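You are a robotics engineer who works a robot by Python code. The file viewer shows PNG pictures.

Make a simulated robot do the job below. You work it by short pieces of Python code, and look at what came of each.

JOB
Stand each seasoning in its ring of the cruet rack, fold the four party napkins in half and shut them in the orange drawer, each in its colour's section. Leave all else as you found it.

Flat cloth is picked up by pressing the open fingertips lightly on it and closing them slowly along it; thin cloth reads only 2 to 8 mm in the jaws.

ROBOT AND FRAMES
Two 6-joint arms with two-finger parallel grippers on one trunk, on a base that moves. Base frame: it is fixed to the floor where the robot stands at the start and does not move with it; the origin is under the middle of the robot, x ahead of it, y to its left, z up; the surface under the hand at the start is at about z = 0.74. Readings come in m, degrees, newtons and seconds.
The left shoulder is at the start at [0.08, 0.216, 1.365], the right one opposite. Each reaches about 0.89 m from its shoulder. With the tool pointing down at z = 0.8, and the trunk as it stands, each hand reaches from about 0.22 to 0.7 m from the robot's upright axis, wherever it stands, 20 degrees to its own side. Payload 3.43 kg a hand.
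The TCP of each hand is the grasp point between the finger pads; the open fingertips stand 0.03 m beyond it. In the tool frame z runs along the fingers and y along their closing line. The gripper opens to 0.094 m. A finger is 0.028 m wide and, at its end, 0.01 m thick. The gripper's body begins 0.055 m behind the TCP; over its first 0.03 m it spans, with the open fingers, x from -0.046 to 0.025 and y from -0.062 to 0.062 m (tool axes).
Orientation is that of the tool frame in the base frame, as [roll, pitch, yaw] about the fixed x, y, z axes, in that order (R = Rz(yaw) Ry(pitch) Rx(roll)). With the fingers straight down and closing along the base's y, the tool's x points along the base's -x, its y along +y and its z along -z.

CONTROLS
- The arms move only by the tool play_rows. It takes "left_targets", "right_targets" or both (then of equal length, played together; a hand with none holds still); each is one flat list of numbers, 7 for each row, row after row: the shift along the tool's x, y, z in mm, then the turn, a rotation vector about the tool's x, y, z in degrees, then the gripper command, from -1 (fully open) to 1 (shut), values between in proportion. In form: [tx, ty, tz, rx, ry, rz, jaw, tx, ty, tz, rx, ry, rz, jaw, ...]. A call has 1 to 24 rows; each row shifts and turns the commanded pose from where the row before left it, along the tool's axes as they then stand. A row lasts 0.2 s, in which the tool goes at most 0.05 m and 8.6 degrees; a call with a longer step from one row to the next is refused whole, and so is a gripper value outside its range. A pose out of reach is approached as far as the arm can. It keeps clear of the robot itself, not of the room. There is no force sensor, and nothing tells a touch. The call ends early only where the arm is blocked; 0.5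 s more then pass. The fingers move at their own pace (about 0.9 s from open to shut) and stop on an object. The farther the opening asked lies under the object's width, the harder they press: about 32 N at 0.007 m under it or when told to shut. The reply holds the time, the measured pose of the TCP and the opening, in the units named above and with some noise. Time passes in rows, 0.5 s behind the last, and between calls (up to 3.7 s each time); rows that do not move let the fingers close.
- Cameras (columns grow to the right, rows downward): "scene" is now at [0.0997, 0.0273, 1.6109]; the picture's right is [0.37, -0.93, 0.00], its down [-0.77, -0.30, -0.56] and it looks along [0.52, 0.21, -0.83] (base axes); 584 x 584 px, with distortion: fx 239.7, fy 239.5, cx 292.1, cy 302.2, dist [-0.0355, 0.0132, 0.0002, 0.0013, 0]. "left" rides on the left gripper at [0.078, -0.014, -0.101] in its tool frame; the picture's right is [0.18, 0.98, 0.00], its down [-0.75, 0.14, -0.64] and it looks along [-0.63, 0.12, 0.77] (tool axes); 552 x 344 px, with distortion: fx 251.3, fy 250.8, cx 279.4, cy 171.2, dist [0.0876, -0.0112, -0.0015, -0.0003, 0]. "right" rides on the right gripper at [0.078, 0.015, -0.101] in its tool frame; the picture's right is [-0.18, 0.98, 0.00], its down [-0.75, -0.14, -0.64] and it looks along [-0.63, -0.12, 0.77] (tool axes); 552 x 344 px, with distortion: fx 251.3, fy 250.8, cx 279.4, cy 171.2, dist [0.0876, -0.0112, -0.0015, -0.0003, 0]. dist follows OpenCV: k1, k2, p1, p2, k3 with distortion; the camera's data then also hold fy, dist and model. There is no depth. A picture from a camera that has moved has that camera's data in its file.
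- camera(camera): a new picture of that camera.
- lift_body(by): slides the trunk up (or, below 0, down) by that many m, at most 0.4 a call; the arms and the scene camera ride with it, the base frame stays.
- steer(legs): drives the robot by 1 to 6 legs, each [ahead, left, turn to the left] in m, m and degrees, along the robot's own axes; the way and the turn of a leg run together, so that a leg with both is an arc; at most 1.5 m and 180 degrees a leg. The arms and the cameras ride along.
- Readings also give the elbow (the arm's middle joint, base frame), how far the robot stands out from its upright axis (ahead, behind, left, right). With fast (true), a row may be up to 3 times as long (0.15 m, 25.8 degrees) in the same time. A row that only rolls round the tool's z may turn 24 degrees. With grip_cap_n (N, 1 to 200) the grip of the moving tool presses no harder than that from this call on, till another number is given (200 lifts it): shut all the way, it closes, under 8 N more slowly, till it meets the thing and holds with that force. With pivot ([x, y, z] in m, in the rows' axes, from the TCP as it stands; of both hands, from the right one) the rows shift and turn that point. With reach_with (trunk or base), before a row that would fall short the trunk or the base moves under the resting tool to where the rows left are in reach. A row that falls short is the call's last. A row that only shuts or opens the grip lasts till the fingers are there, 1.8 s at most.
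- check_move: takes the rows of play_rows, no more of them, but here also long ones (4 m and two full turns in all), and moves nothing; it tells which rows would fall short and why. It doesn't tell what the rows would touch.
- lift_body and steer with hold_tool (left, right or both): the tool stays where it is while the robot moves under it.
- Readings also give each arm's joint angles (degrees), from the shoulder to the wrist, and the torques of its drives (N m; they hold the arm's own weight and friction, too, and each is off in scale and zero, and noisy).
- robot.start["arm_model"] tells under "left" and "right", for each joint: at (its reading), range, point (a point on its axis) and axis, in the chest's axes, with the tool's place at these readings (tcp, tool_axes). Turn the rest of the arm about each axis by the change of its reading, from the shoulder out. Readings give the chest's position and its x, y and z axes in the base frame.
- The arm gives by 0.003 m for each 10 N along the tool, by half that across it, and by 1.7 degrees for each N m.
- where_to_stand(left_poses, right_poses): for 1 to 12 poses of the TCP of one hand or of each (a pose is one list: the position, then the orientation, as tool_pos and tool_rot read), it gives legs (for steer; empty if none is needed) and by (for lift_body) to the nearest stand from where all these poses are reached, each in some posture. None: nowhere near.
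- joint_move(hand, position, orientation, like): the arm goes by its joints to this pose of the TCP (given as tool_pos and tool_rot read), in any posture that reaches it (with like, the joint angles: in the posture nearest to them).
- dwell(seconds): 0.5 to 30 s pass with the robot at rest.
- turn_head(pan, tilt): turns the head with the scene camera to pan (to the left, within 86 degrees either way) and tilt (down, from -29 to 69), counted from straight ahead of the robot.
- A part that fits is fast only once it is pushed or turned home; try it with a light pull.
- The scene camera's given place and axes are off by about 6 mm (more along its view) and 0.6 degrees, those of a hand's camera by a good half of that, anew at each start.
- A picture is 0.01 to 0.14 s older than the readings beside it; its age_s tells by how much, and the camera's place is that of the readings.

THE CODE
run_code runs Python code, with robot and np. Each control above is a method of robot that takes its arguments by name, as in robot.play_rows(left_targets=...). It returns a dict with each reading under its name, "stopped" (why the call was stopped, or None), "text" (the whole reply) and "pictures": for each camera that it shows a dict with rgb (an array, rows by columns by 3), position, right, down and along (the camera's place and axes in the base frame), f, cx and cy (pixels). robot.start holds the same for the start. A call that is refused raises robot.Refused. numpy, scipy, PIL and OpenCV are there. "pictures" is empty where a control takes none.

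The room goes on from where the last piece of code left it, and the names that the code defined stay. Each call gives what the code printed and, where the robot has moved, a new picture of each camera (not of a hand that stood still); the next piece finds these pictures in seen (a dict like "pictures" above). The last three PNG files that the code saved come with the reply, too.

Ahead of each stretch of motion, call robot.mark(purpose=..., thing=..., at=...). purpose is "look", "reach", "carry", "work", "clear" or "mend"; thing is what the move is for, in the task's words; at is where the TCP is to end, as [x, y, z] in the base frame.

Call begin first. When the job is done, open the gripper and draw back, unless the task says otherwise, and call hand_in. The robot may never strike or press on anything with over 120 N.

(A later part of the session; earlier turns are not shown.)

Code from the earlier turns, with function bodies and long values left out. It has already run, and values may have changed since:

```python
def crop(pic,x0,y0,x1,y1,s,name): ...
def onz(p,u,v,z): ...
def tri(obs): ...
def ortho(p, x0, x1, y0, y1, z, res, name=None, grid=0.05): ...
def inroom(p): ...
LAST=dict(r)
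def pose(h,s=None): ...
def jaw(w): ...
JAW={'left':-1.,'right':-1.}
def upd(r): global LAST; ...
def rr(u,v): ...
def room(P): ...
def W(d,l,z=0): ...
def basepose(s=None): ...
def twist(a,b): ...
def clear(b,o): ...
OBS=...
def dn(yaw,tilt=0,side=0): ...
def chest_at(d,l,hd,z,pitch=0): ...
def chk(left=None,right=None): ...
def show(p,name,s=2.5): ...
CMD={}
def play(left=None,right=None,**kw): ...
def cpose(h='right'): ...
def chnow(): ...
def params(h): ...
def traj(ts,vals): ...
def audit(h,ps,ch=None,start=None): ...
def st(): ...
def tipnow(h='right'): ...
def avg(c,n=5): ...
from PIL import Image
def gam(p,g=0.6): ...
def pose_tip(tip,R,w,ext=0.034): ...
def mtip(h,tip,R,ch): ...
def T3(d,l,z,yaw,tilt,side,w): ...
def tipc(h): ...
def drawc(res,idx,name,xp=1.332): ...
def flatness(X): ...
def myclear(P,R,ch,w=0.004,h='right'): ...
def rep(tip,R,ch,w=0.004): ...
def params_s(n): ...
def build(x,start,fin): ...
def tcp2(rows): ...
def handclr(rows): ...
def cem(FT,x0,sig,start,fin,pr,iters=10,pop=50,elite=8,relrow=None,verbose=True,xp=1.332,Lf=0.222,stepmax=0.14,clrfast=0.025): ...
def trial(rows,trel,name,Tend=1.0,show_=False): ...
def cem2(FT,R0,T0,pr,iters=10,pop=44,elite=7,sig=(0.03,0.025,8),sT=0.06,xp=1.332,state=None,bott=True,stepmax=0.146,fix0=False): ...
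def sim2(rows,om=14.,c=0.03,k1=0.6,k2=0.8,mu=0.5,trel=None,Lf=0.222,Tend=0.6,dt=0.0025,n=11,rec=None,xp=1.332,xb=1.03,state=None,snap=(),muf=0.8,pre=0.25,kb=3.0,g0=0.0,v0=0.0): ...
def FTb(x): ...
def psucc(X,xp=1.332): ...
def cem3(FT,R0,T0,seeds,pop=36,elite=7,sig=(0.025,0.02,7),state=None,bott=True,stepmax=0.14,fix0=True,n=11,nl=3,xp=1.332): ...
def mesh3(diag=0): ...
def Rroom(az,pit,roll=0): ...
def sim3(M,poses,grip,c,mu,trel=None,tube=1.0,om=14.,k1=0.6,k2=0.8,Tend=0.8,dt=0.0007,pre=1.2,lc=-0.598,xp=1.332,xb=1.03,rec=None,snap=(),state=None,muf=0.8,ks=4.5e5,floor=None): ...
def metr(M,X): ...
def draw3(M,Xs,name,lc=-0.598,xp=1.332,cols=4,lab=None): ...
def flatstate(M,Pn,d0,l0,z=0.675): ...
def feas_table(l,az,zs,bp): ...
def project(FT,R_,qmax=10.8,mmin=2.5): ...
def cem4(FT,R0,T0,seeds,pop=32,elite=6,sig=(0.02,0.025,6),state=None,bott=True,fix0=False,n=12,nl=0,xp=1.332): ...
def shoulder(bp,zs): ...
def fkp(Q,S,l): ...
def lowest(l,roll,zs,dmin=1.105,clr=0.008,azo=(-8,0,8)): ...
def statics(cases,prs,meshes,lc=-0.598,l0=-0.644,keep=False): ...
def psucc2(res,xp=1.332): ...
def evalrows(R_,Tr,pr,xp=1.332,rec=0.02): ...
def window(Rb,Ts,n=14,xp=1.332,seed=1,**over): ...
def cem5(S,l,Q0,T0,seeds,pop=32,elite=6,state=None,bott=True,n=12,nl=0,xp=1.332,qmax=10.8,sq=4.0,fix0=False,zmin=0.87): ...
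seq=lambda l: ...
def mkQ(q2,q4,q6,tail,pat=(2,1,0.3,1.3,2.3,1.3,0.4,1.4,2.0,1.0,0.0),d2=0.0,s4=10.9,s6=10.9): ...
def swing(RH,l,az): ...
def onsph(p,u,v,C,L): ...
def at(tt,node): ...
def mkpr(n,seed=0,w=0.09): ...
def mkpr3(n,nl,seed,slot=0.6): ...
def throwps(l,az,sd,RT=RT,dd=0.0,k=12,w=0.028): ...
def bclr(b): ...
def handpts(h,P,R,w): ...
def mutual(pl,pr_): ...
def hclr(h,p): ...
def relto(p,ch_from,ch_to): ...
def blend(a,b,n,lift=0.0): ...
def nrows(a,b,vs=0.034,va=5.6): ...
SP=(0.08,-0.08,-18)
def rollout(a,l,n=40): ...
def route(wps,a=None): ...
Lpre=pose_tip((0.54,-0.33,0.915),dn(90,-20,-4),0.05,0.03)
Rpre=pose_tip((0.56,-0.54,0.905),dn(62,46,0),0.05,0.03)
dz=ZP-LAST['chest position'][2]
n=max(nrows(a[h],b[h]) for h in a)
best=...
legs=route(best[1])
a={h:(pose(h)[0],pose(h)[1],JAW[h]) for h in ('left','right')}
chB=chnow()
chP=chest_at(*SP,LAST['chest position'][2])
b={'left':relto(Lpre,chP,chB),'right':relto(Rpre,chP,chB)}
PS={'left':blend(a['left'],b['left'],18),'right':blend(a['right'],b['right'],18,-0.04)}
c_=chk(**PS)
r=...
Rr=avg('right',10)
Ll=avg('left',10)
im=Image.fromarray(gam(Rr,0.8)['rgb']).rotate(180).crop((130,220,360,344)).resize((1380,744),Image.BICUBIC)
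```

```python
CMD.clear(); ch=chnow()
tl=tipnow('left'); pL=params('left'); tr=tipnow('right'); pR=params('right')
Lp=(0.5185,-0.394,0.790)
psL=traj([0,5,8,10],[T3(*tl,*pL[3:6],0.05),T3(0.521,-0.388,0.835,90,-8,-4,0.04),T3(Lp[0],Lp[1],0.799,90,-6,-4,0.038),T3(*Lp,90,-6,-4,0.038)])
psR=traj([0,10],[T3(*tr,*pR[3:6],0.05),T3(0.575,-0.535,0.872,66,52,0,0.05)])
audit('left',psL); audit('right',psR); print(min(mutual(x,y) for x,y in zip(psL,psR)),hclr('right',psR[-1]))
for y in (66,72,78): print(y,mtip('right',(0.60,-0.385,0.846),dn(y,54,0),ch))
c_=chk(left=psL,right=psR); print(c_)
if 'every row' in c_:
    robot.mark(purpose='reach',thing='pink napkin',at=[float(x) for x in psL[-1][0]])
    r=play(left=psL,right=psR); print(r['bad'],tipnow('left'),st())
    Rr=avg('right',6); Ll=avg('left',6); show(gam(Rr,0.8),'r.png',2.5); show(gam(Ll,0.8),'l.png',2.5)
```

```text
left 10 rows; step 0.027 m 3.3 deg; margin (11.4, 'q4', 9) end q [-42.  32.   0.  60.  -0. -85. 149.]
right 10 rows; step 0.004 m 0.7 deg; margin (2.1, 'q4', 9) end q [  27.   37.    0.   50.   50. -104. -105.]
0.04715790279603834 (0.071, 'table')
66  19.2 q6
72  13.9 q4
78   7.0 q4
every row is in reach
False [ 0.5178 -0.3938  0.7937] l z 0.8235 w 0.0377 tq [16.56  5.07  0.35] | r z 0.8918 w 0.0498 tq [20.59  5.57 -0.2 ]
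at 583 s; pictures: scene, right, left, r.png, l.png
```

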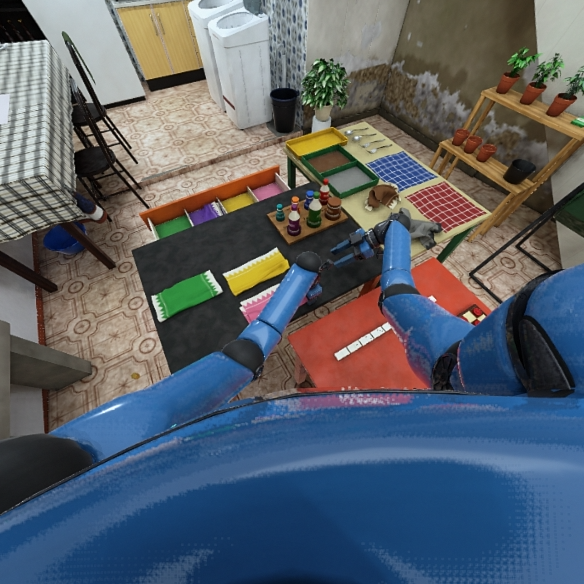

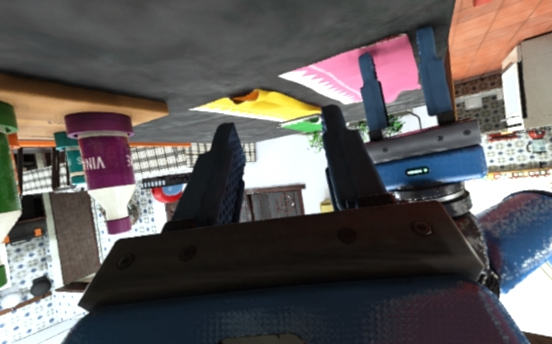

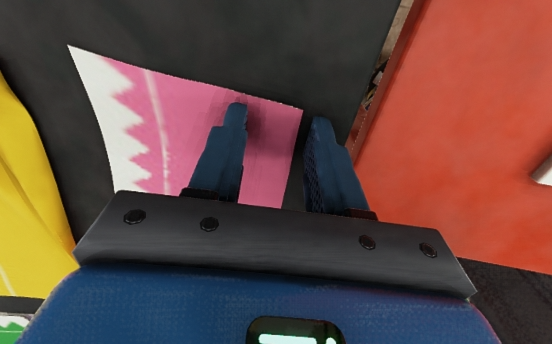

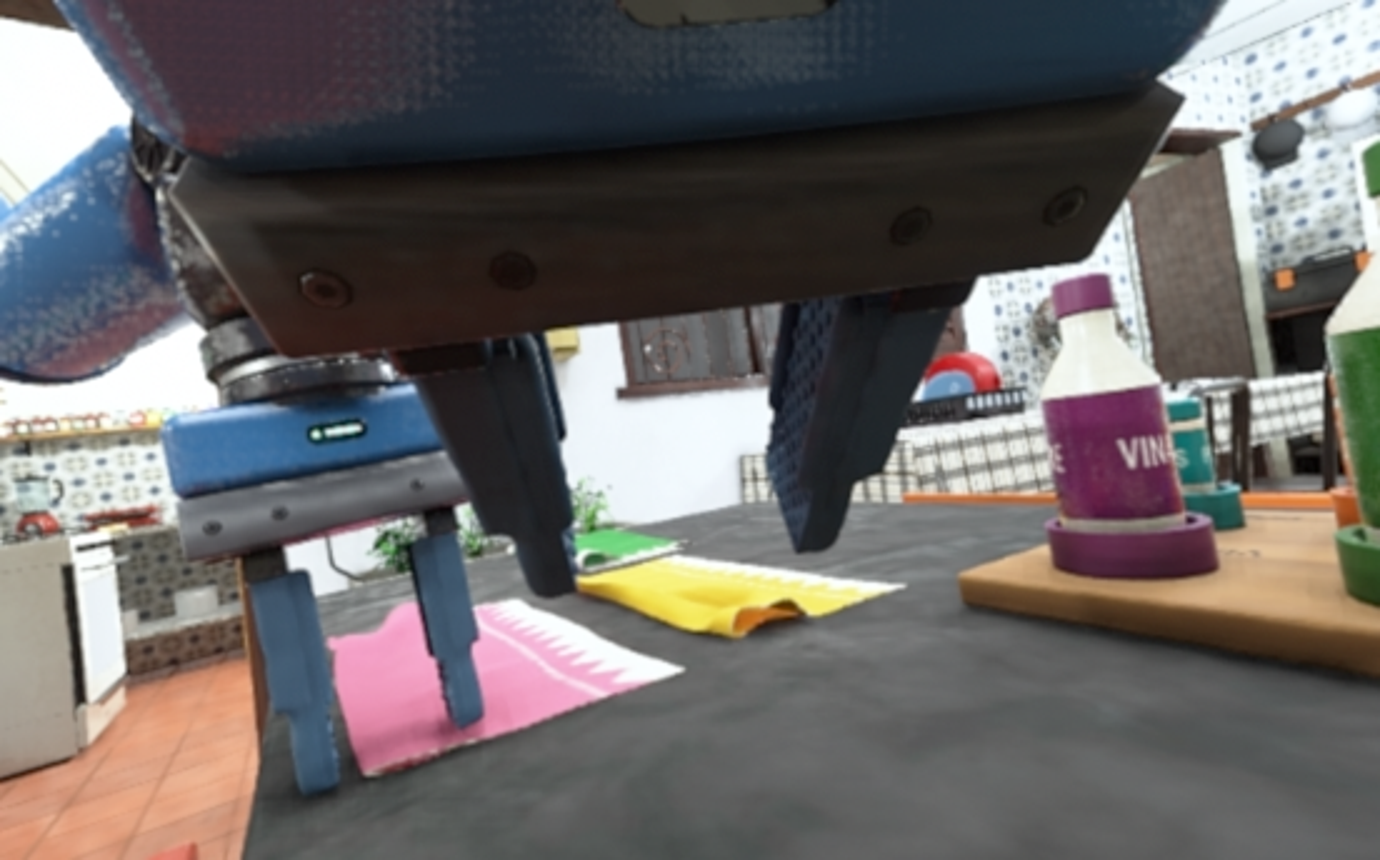

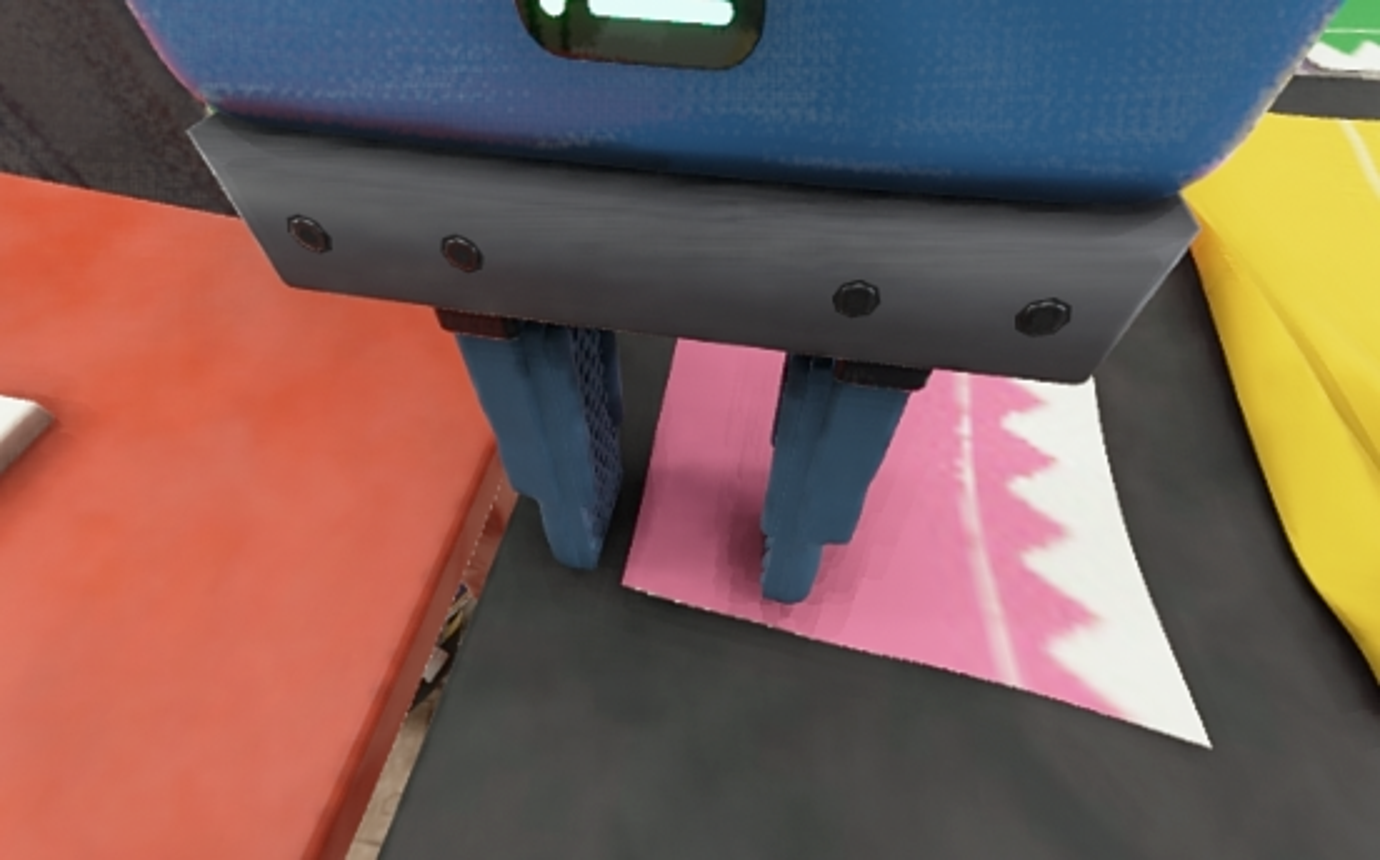

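```python
P,R=cpose('left')[:2]
ps=[(P+np.array([0,0,0.0002*(i%2)]),R,float(jaw(w_))) for i,w_ in enumerate([0.030,0.022,0.014,0.006,0,0])]
t0=LAST['t']; r=play(left=ps); print(r['bad'],round(r['t']-t0,1),tipnow('left'),st())
Rr=avg('right',6); Ll=avg('left',6); show(gam(Ll,0.8),'l.png',2.5)
im=Image.fromarray(gam(Rr,0.8)['rgb']).rotate(180).crop((90,210,320,344)).resize((1380,804),Image.BICUBIC); im.save('r.png')
```

```text
False 2.4 [ 0.5173 -0.3938  0.7922] l z 0.8220 w 0.0084 tq [17.24  5.55  0.38] | r z 0.8913 w 0.0498 tq [20.43  5.82 -0.16]
at 586 s; pictures: scene, left, l.png, r.png
```

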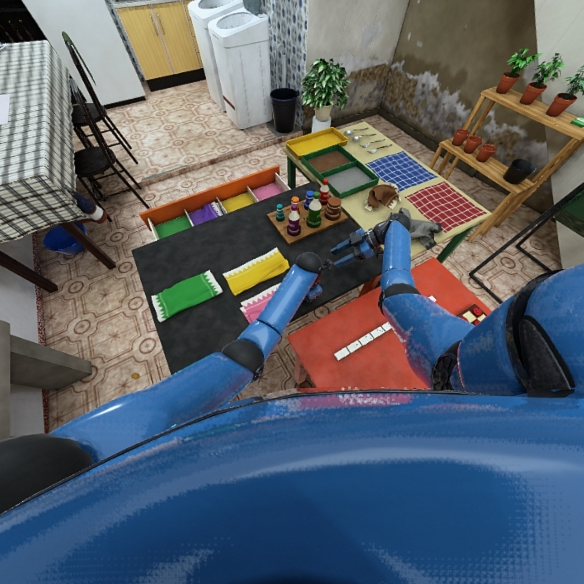

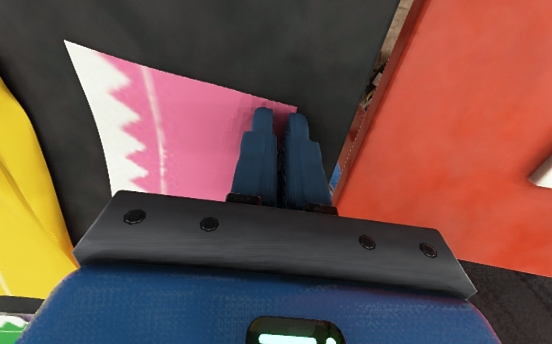

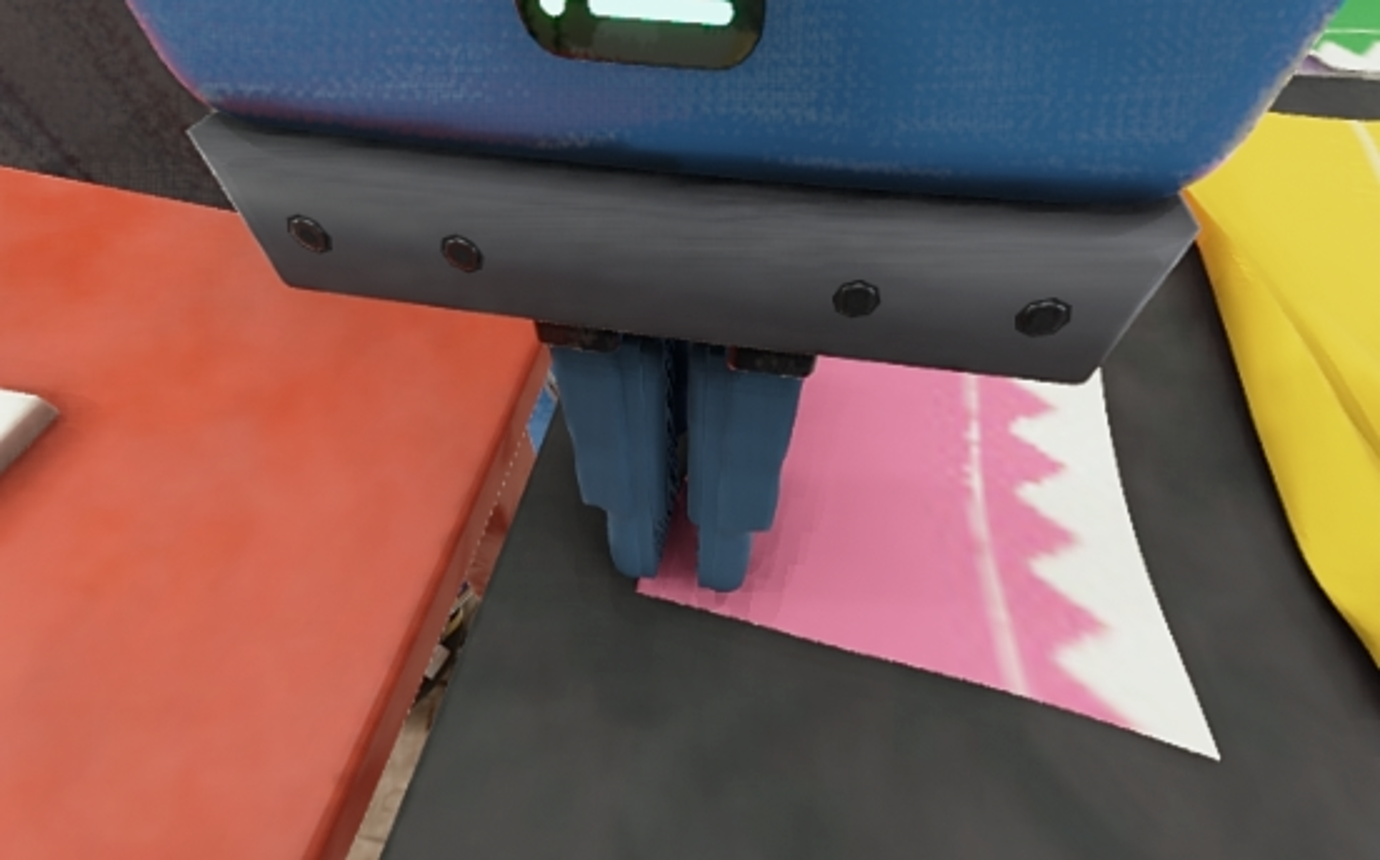

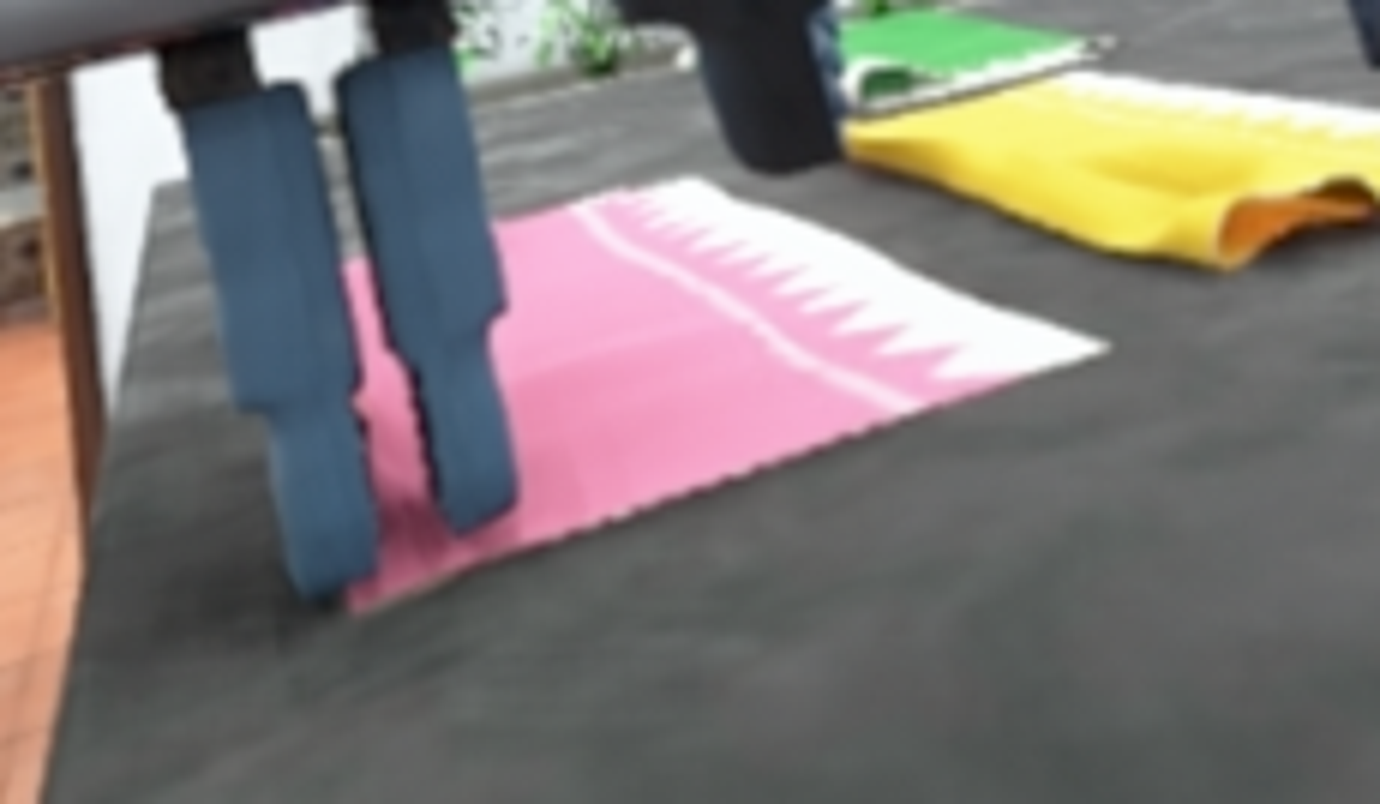

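```python
r=robot.camera(camera='left')
print(r['text'])
import inspect
```

```text
taken
at 586 s; pictures: none, as the robot has not moved
```

```python
print(st())
pl=avg('left',4); pr=avg('right',4); ps_=avg('scene',4)
show(gam(pl,0.7),'l.png'); show(gam(pr,0.7),'r.png')
ortho(inroom(ps_),0.44,0.86,-0.50,0.16,0.79,0.0007,'o.png')
print(tipc('left'),tipnow('left'),params('left'))
print([k for k in robot.camera(camera='left').keys()])
```

```text
l z 0.8220 w 0.0084 tq [17.24  5.55  0.38] | r z 0.8913 w 0.0498 tq [20.43  5.82 -0.16]
[ 0.5185 -0.394   0.7902] [ 0.5173 -0.3938  0.7922] [ 0.5164 -0.3909  0.82   90.     -6.     -4.    ]
['stopped', 'text', 'taken', 'pictures']
at 586 s; pictures: l.png, r.png, o.png
```

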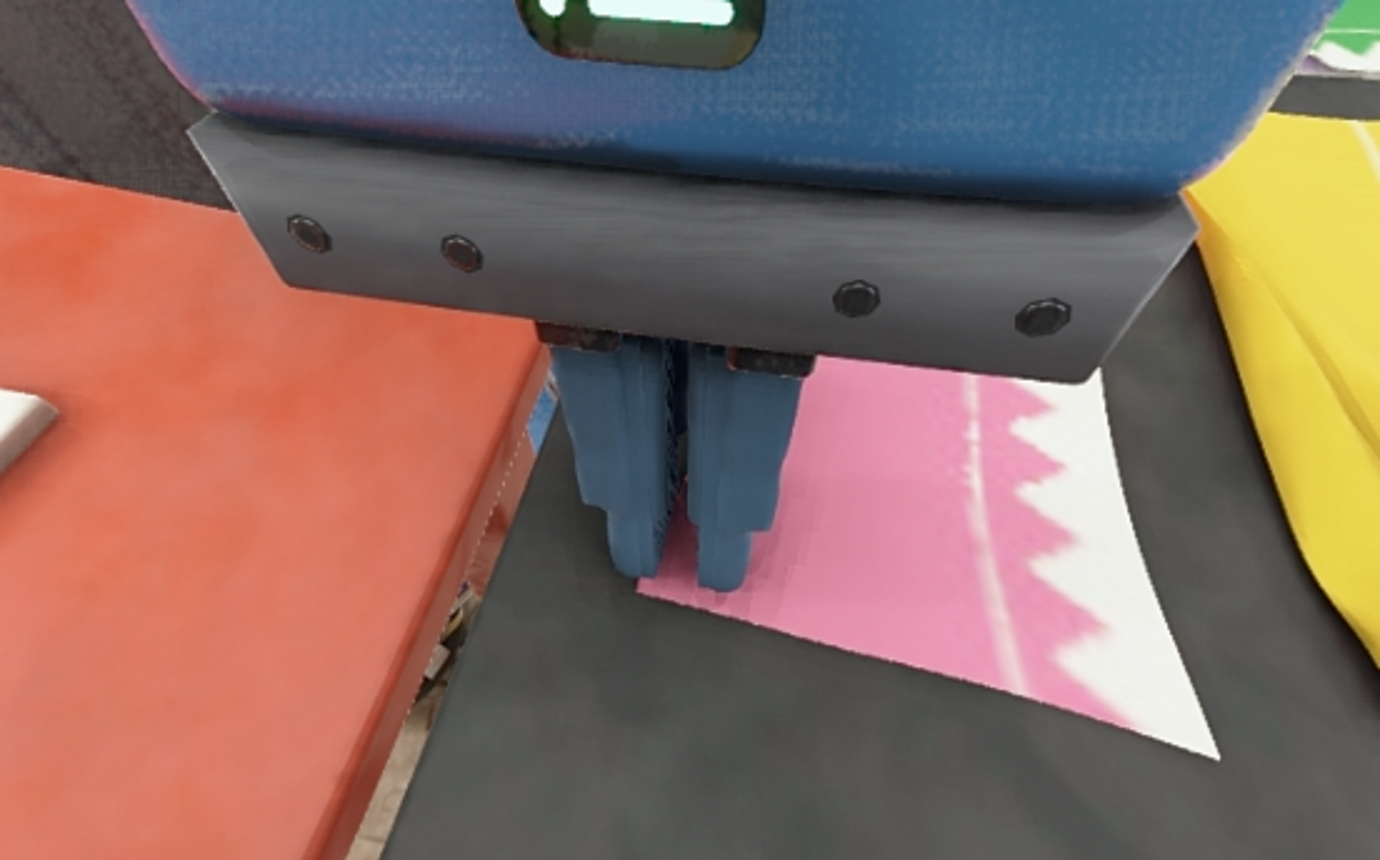

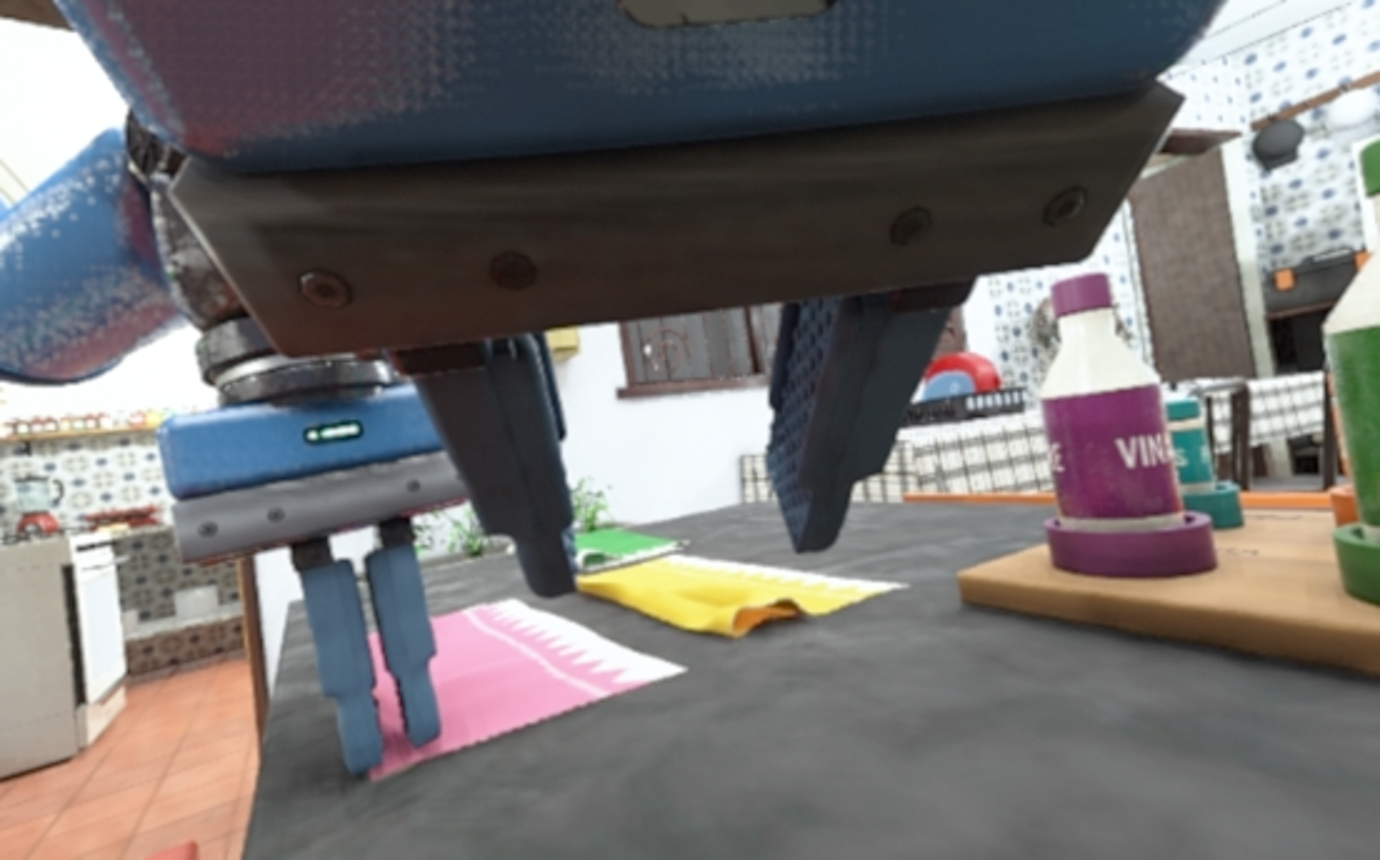

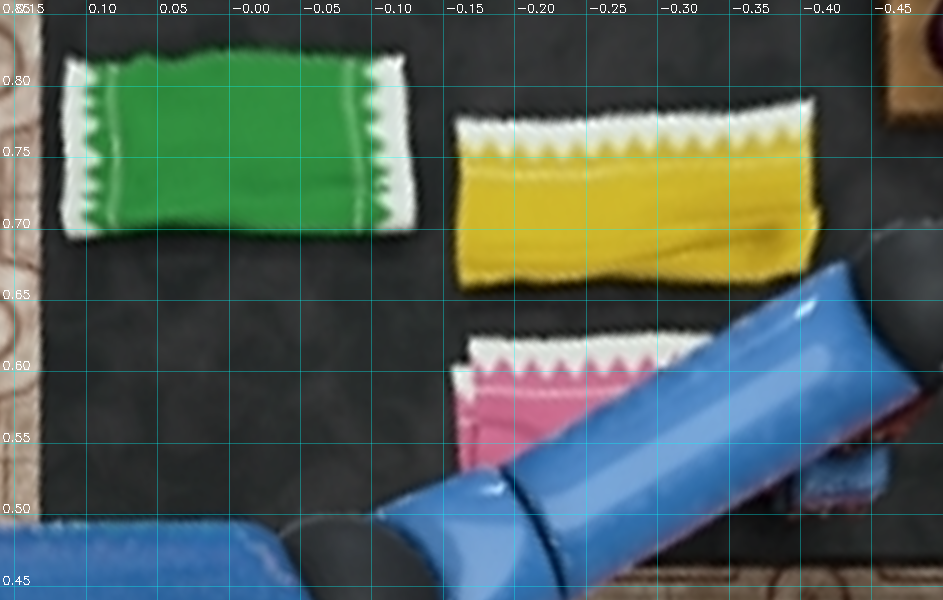

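```python
r=robot.dwell(seconds=0.5); upd(r)
print(st())
pl=avg('left',6); pr=avg('right',6)
def zoom(p,u0,v0,u1,v1,s,name):
    im=Image.fromarray(p['rgb']).rotate(180).crop((int(u0/2.5),int(v0/2.5),int(u1/2.5),int(v1/2.5)))
    im.resize((int(im.size[0]*s),int(im.size[1]*s)),Image.LANCZOS).save(name)
zoom(gam(pl,0.8),540,420,860,680,8,'l.png'); zoom(gam(pr,0.8),280,600,520,820,10,'r.png')
```

```text
l z 0.8220 w 0.0084 tq [17.38  5.45  0.4 ] | r z 0.8913 w 0.0498 tq [20.61  5.8  -0.15]
at 586 s; pictures: scene, l.png, r.png
```

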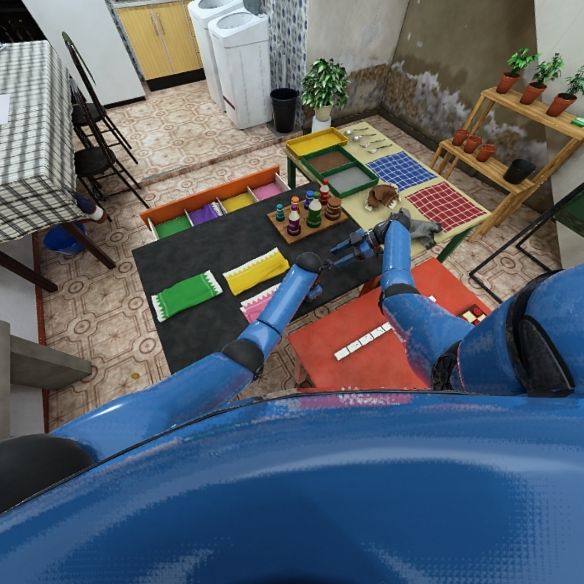

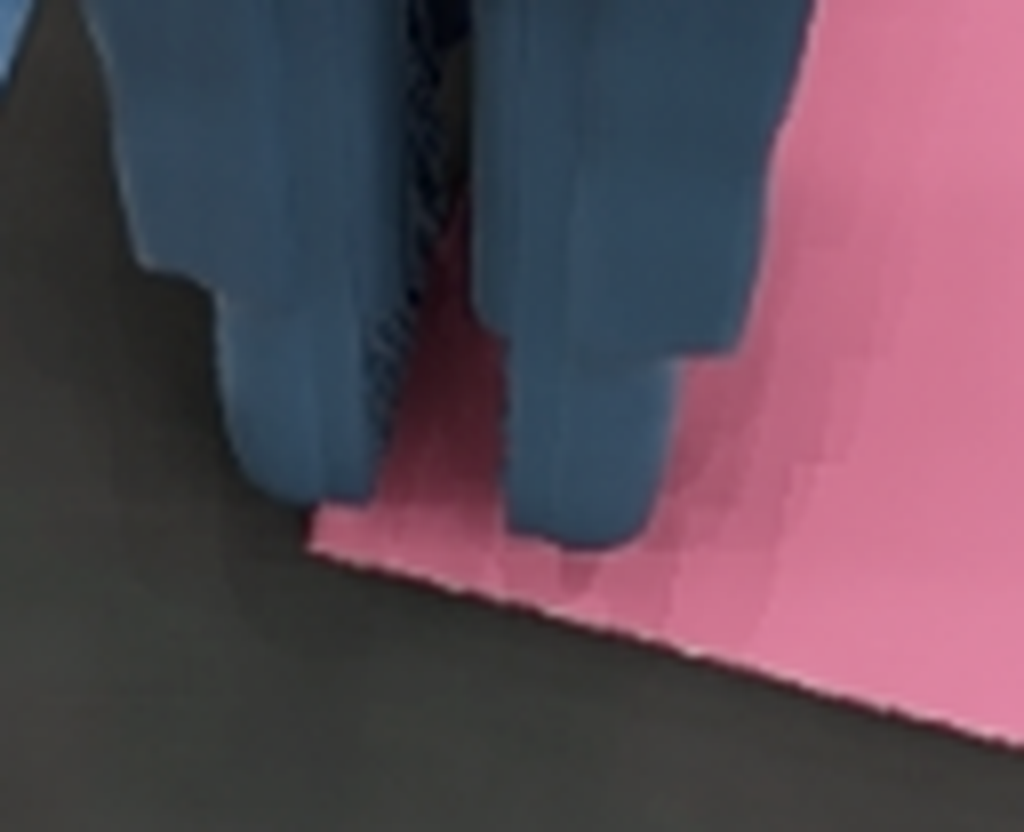

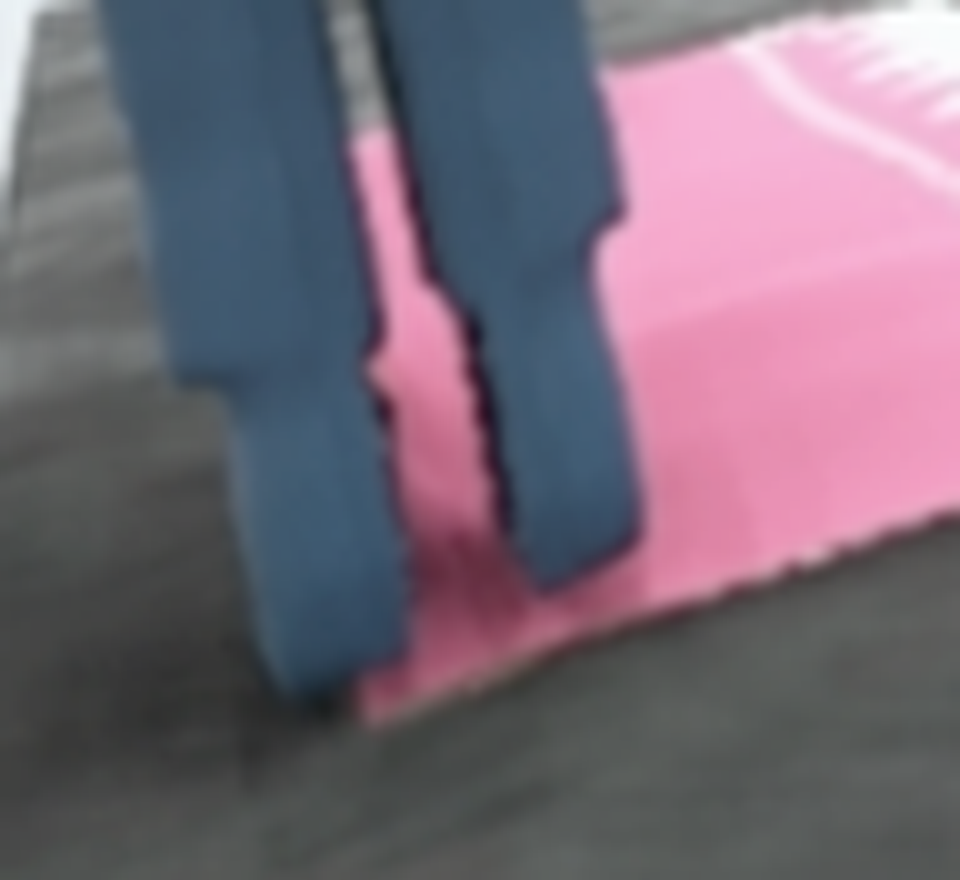

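```python
robot.mark(purpose='carry',thing='pink napkin',at=[float(x) for x in W(0.60,-0.39,0.92)])
a=cpose('left')
ps=[pose_tip(t,dn(90,tl,sd),0,0.03) for t,tl,sd in [((0.5185,-0.394,0.793),-6,-4),((0.5185,-0.394,0.797),-6,-4),((0.519,-0.394,0.803),-7,-4),((0.521,-0.394,0.811),-8,-4),((0.523,-0.394,0.818),-9,-4)]]
audit('left',ps)
r=play(left=ps); print(r['bad'],st())
pl=avg('left',3); pr=avg('right',3)
show(gam(pl,0.8),'l.png'); show(gam(pr,0.8),'r.png')
```

```text
left 5 rows; step 0.008 m 1.0 deg; margin (12.7, 'q4', 0) end q [-41.  30.   0.  68.   1. -89. 148.]
False l z 0.8473 w 0.0000 tq [19.18  6.75  0.3 ] | r z 0.8892 w 0.0498 tq [20.49  5.79 -0.15]
at 588 s; pictures: scene, left, l.png, r.png
```

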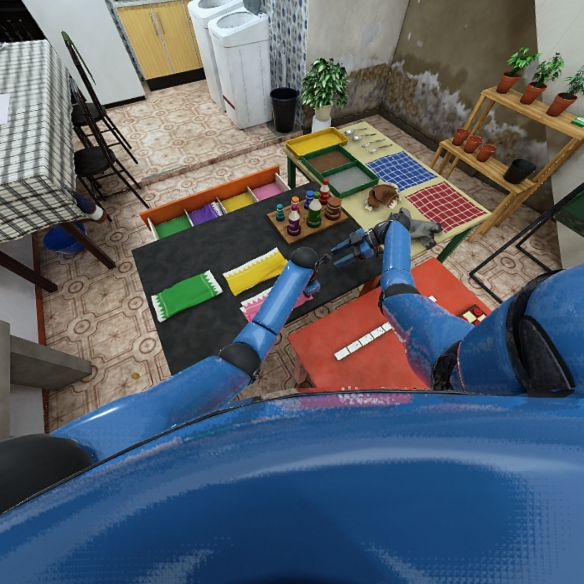

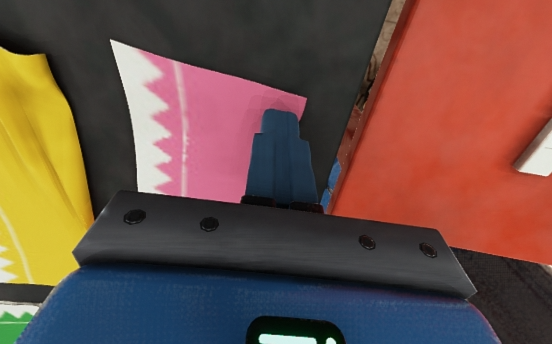

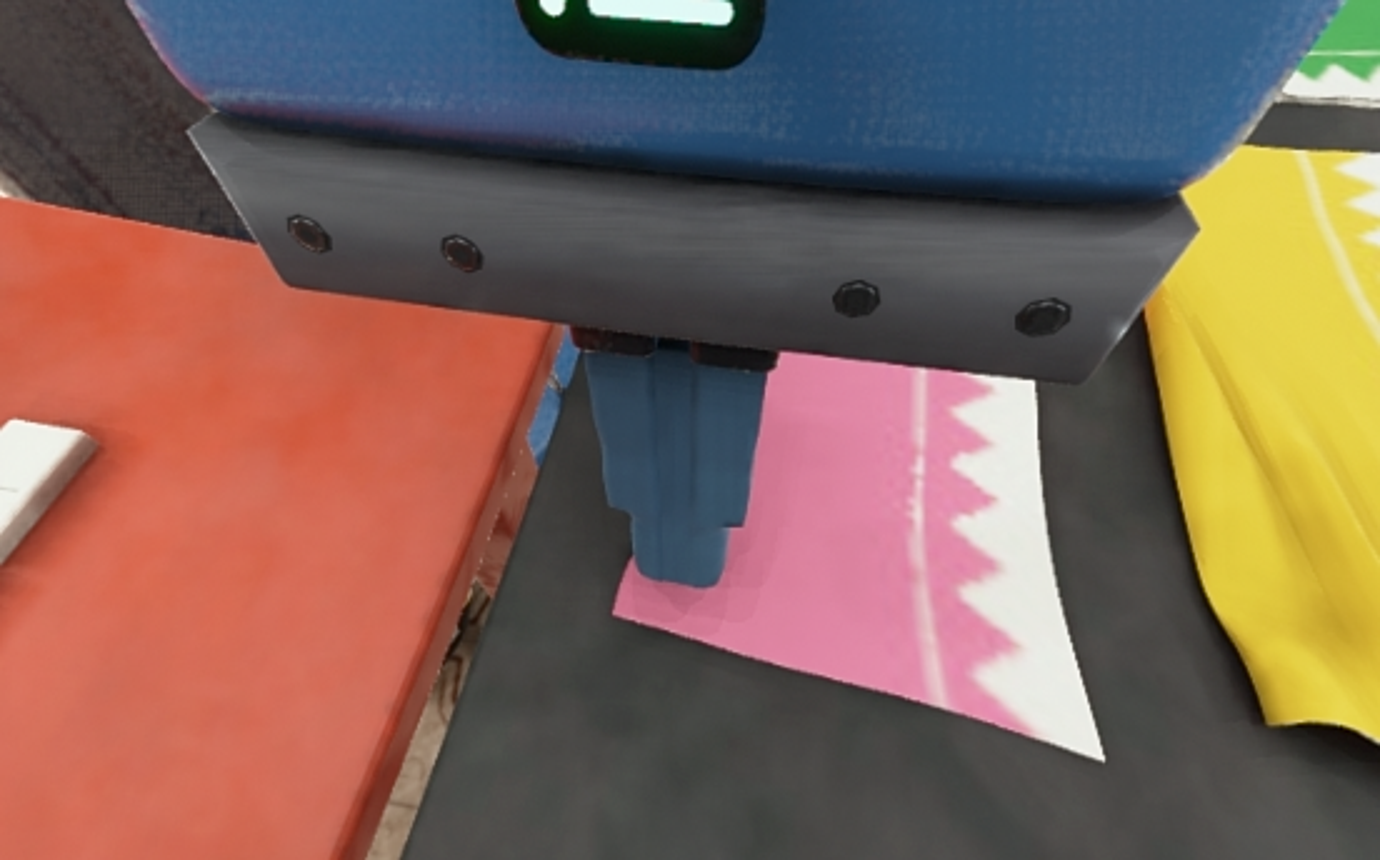

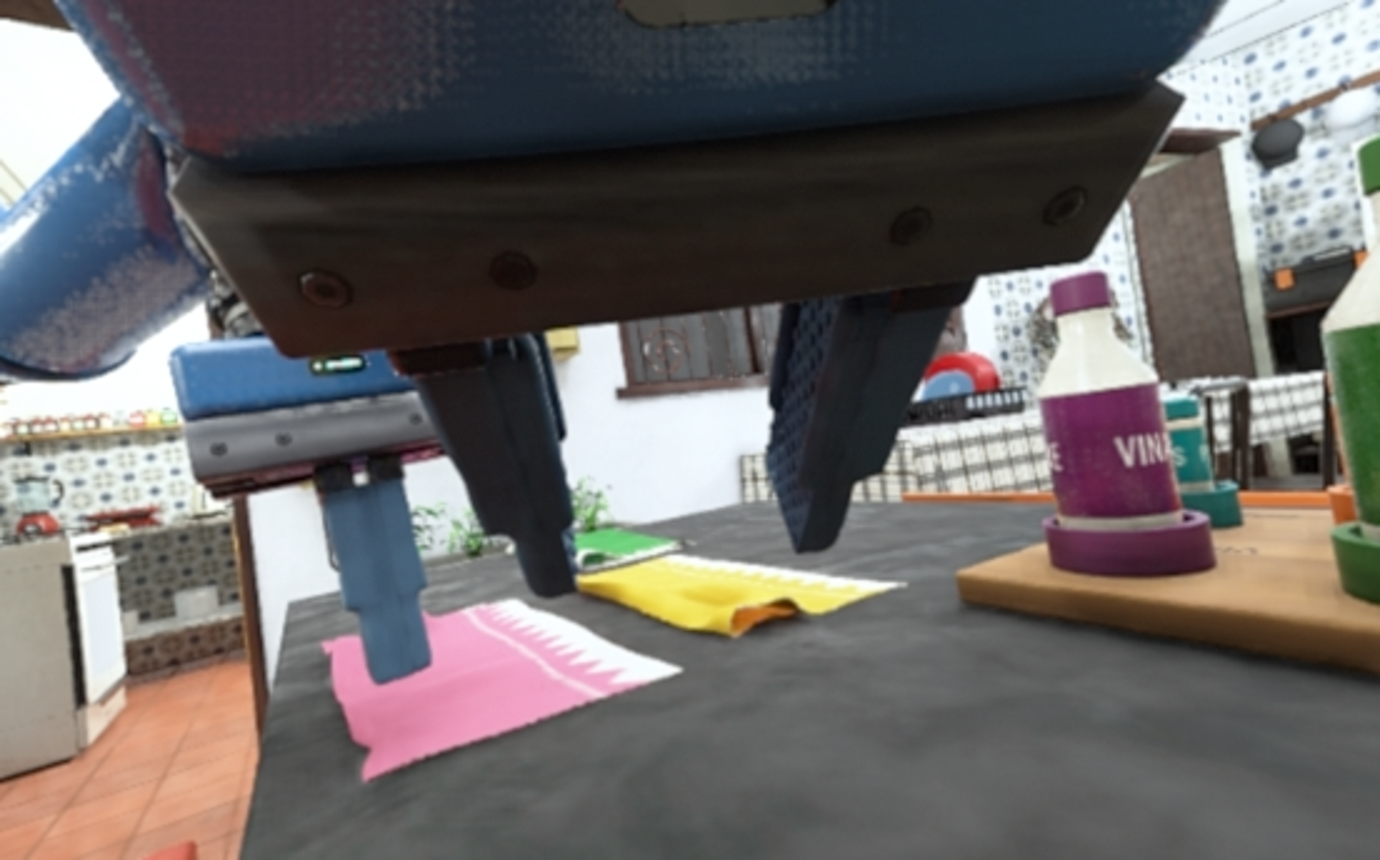

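```python
def rr(u,v): return (551-(u/2.5-0.3),343-(v/2.5-0.3))
for nm,pic,pts in [('L',pl,[(613,612),(634,560),(1104,760)]),('R',pr,[(363,780),(369,748),(352,738),(332,680),(682,670)])]:
    for u,v in pts:
        print(nm,u,v,np.round(room(onz(pic,*rr(u,v),0.7905)),4))
ortho(inroom(pl),0.47,0.67,-0.45,-0.30,0.7905,0.00025,'o.png',grid=0.02)
ortho(inroom(pr),0.47,0.67,-0.45,-0.15,0.7905,0.0004,'o2.png',grid=0.02)
```

```text
L 613 612 [ 0.5058 -0.4102  0.7905]
L 634 560 [ 0.508  -0.3952  0.7905]
L 1104 760 [ 0.6283 -0.419   0.7905]
R 363 780 [ 0.5061 -0.4102  0.7905]
R 369 748 [ 0.51   -0.3819  0.7905]
R 352 738 [ 0.5053 -0.3639  0.7905]
R 332 680 [ 0.5015 -0.2604  0.7905]
R 682 670 [ 0.6297 -0.4202  0.7905]
at 588 s; pictures: o.png, o2.png
```

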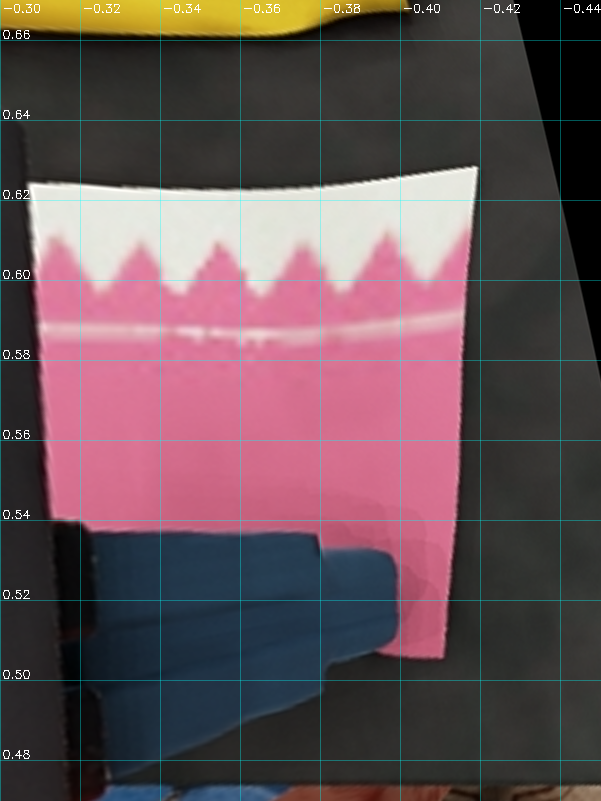

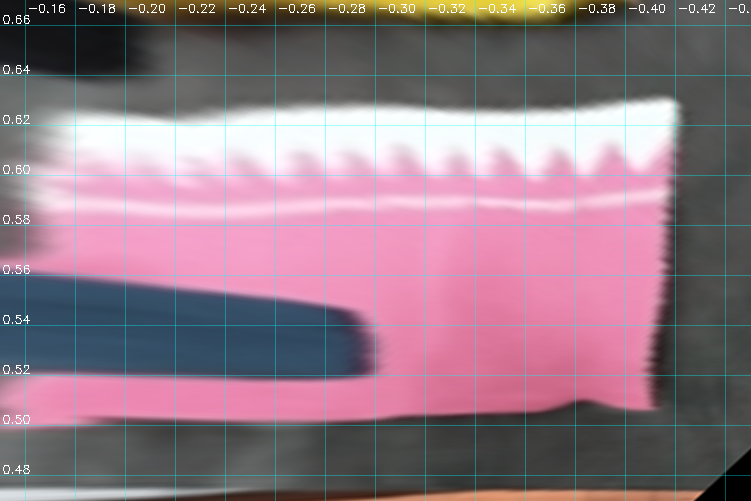

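```python
robot.mark(purpose='mend',thing='pink napkin',at=[float(x) for x in W(0.53,-0.396,0.82)])
ps=[pose_tip(t,dn(90,tl,sd),w,0.03) for t,tl,sd,w in [((0.526,-0.395,0.815),-7,-3,0.038),((0.529,-0.396,0.810),-4,-1,0.038),((0.531,-0.396,0.804),-2,-0.5,0.038),((0.5312,-0.396,0.798),-1.5,0,0.038),((0.5312,-0.396,0.793),-1.5,0,0.038),((0.5312,-0.396,0.7895),-1.5,0,0.038)]]
audit('left',ps)
r=play(left=ps); print(r['bad'],st(),tipnow('left'))
pl=avg('left',3); pr=avg('right',3)
zoom(gam(pl,0.8),440,380,960,720,5,'l.png'); zoom(gam(pr,0.8),260,560,600,820,7,'r.png')
```

```text
left 6 rows; step 0.007 m 3.6 deg; margin (-2.3, 'q4', 5) end q [-41.  40.   0.  46.   1. -85. 148.]
False l z 0.8216 w 0.0380 tq [18.49  5.64  0.21] | r z 0.8897 w 0.0498 tq [20.72  5.74 -0.14] [ 0.5305 -0.3946  0.7916]
at 589 s; pictures: scene, left, l.png, r.png
```

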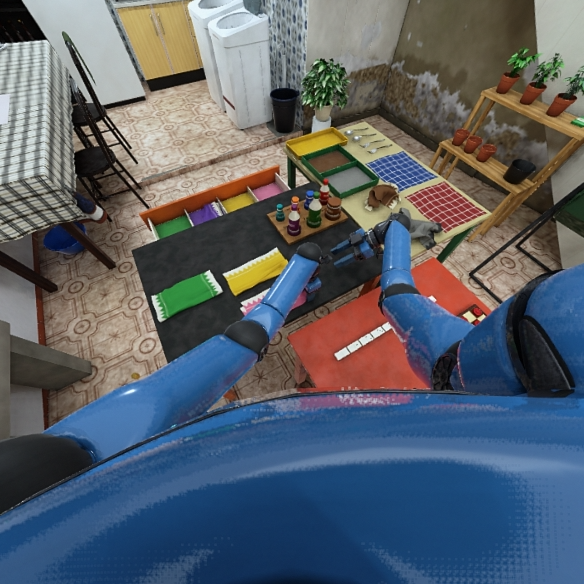

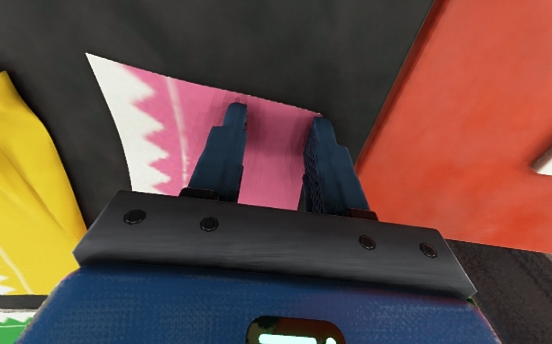

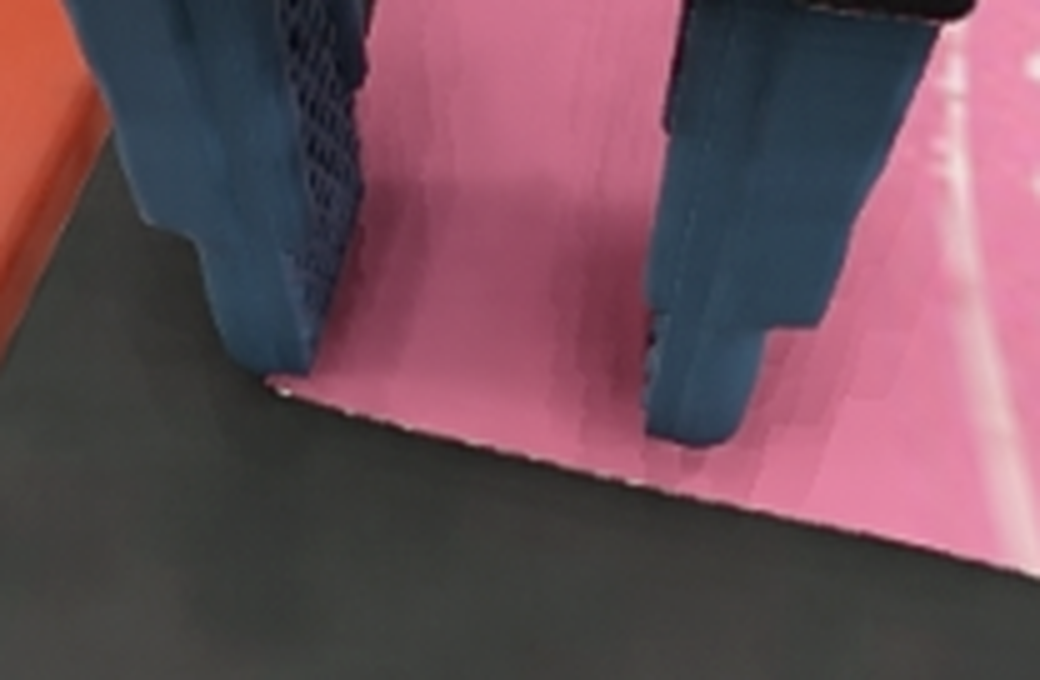

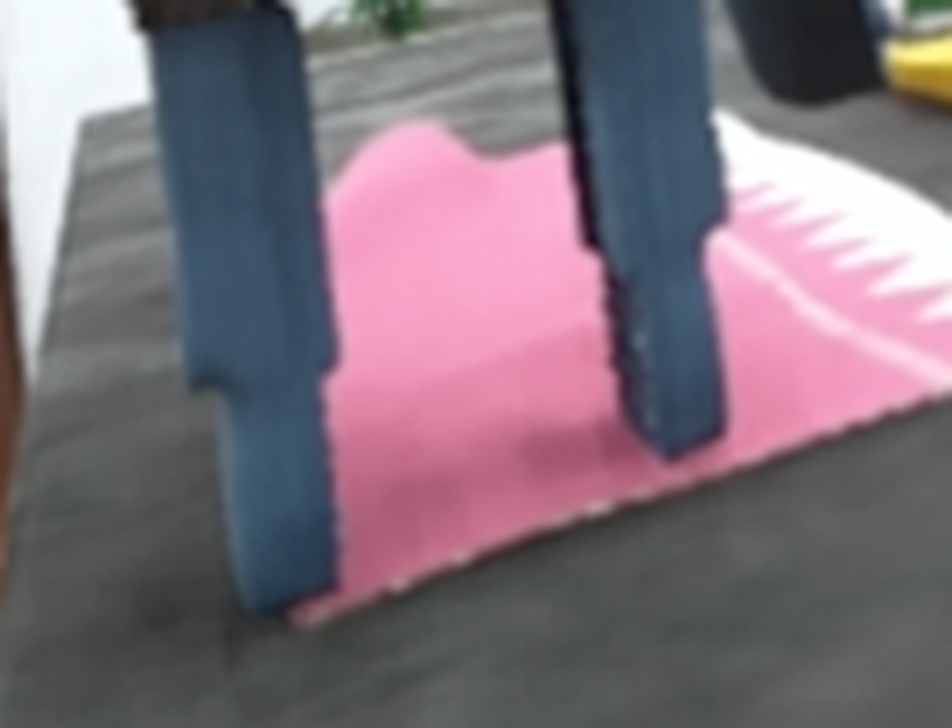

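```python
ws=[0.038,0.034,0.030,0.026,0.022,0.018,0.014,0.010,0.006,0.002,0,0,0]
ps=[]
for i,w in enumerate(ws):
    s=min(1,i/9)
    ps.append(pose_tip((0.5305-0.004*s,-0.3955,0.7888),dn(90,-3,0),w,0.03))
audit('left',ps)
r=play(left=ps); print(r['bad'],st(),tipnow('left'))
pl=avg('left',3); pr=avg('right',3)
zoom(gam(pl,0.8),440,380,960,720,5,'l.png'); zoom(gam(pr,0.8),260,560,600,820,7,'r.png')
```

```text
left 13 rows; step 0.002 m 1.5 deg; margin (1.4, 'q4', 0) end q [-41.  38.   0.  51.   2. -86. 148.]
False l z 0.8229 w 0.0022 tq [17.23  5.01  0.09] | r z 0.8897 w 0.0498 tq [20.52  5.83 -0.18] [ 0.527  -0.3949  0.7929]
at 594 s; pictures: scene, left, l.png, r.png
```

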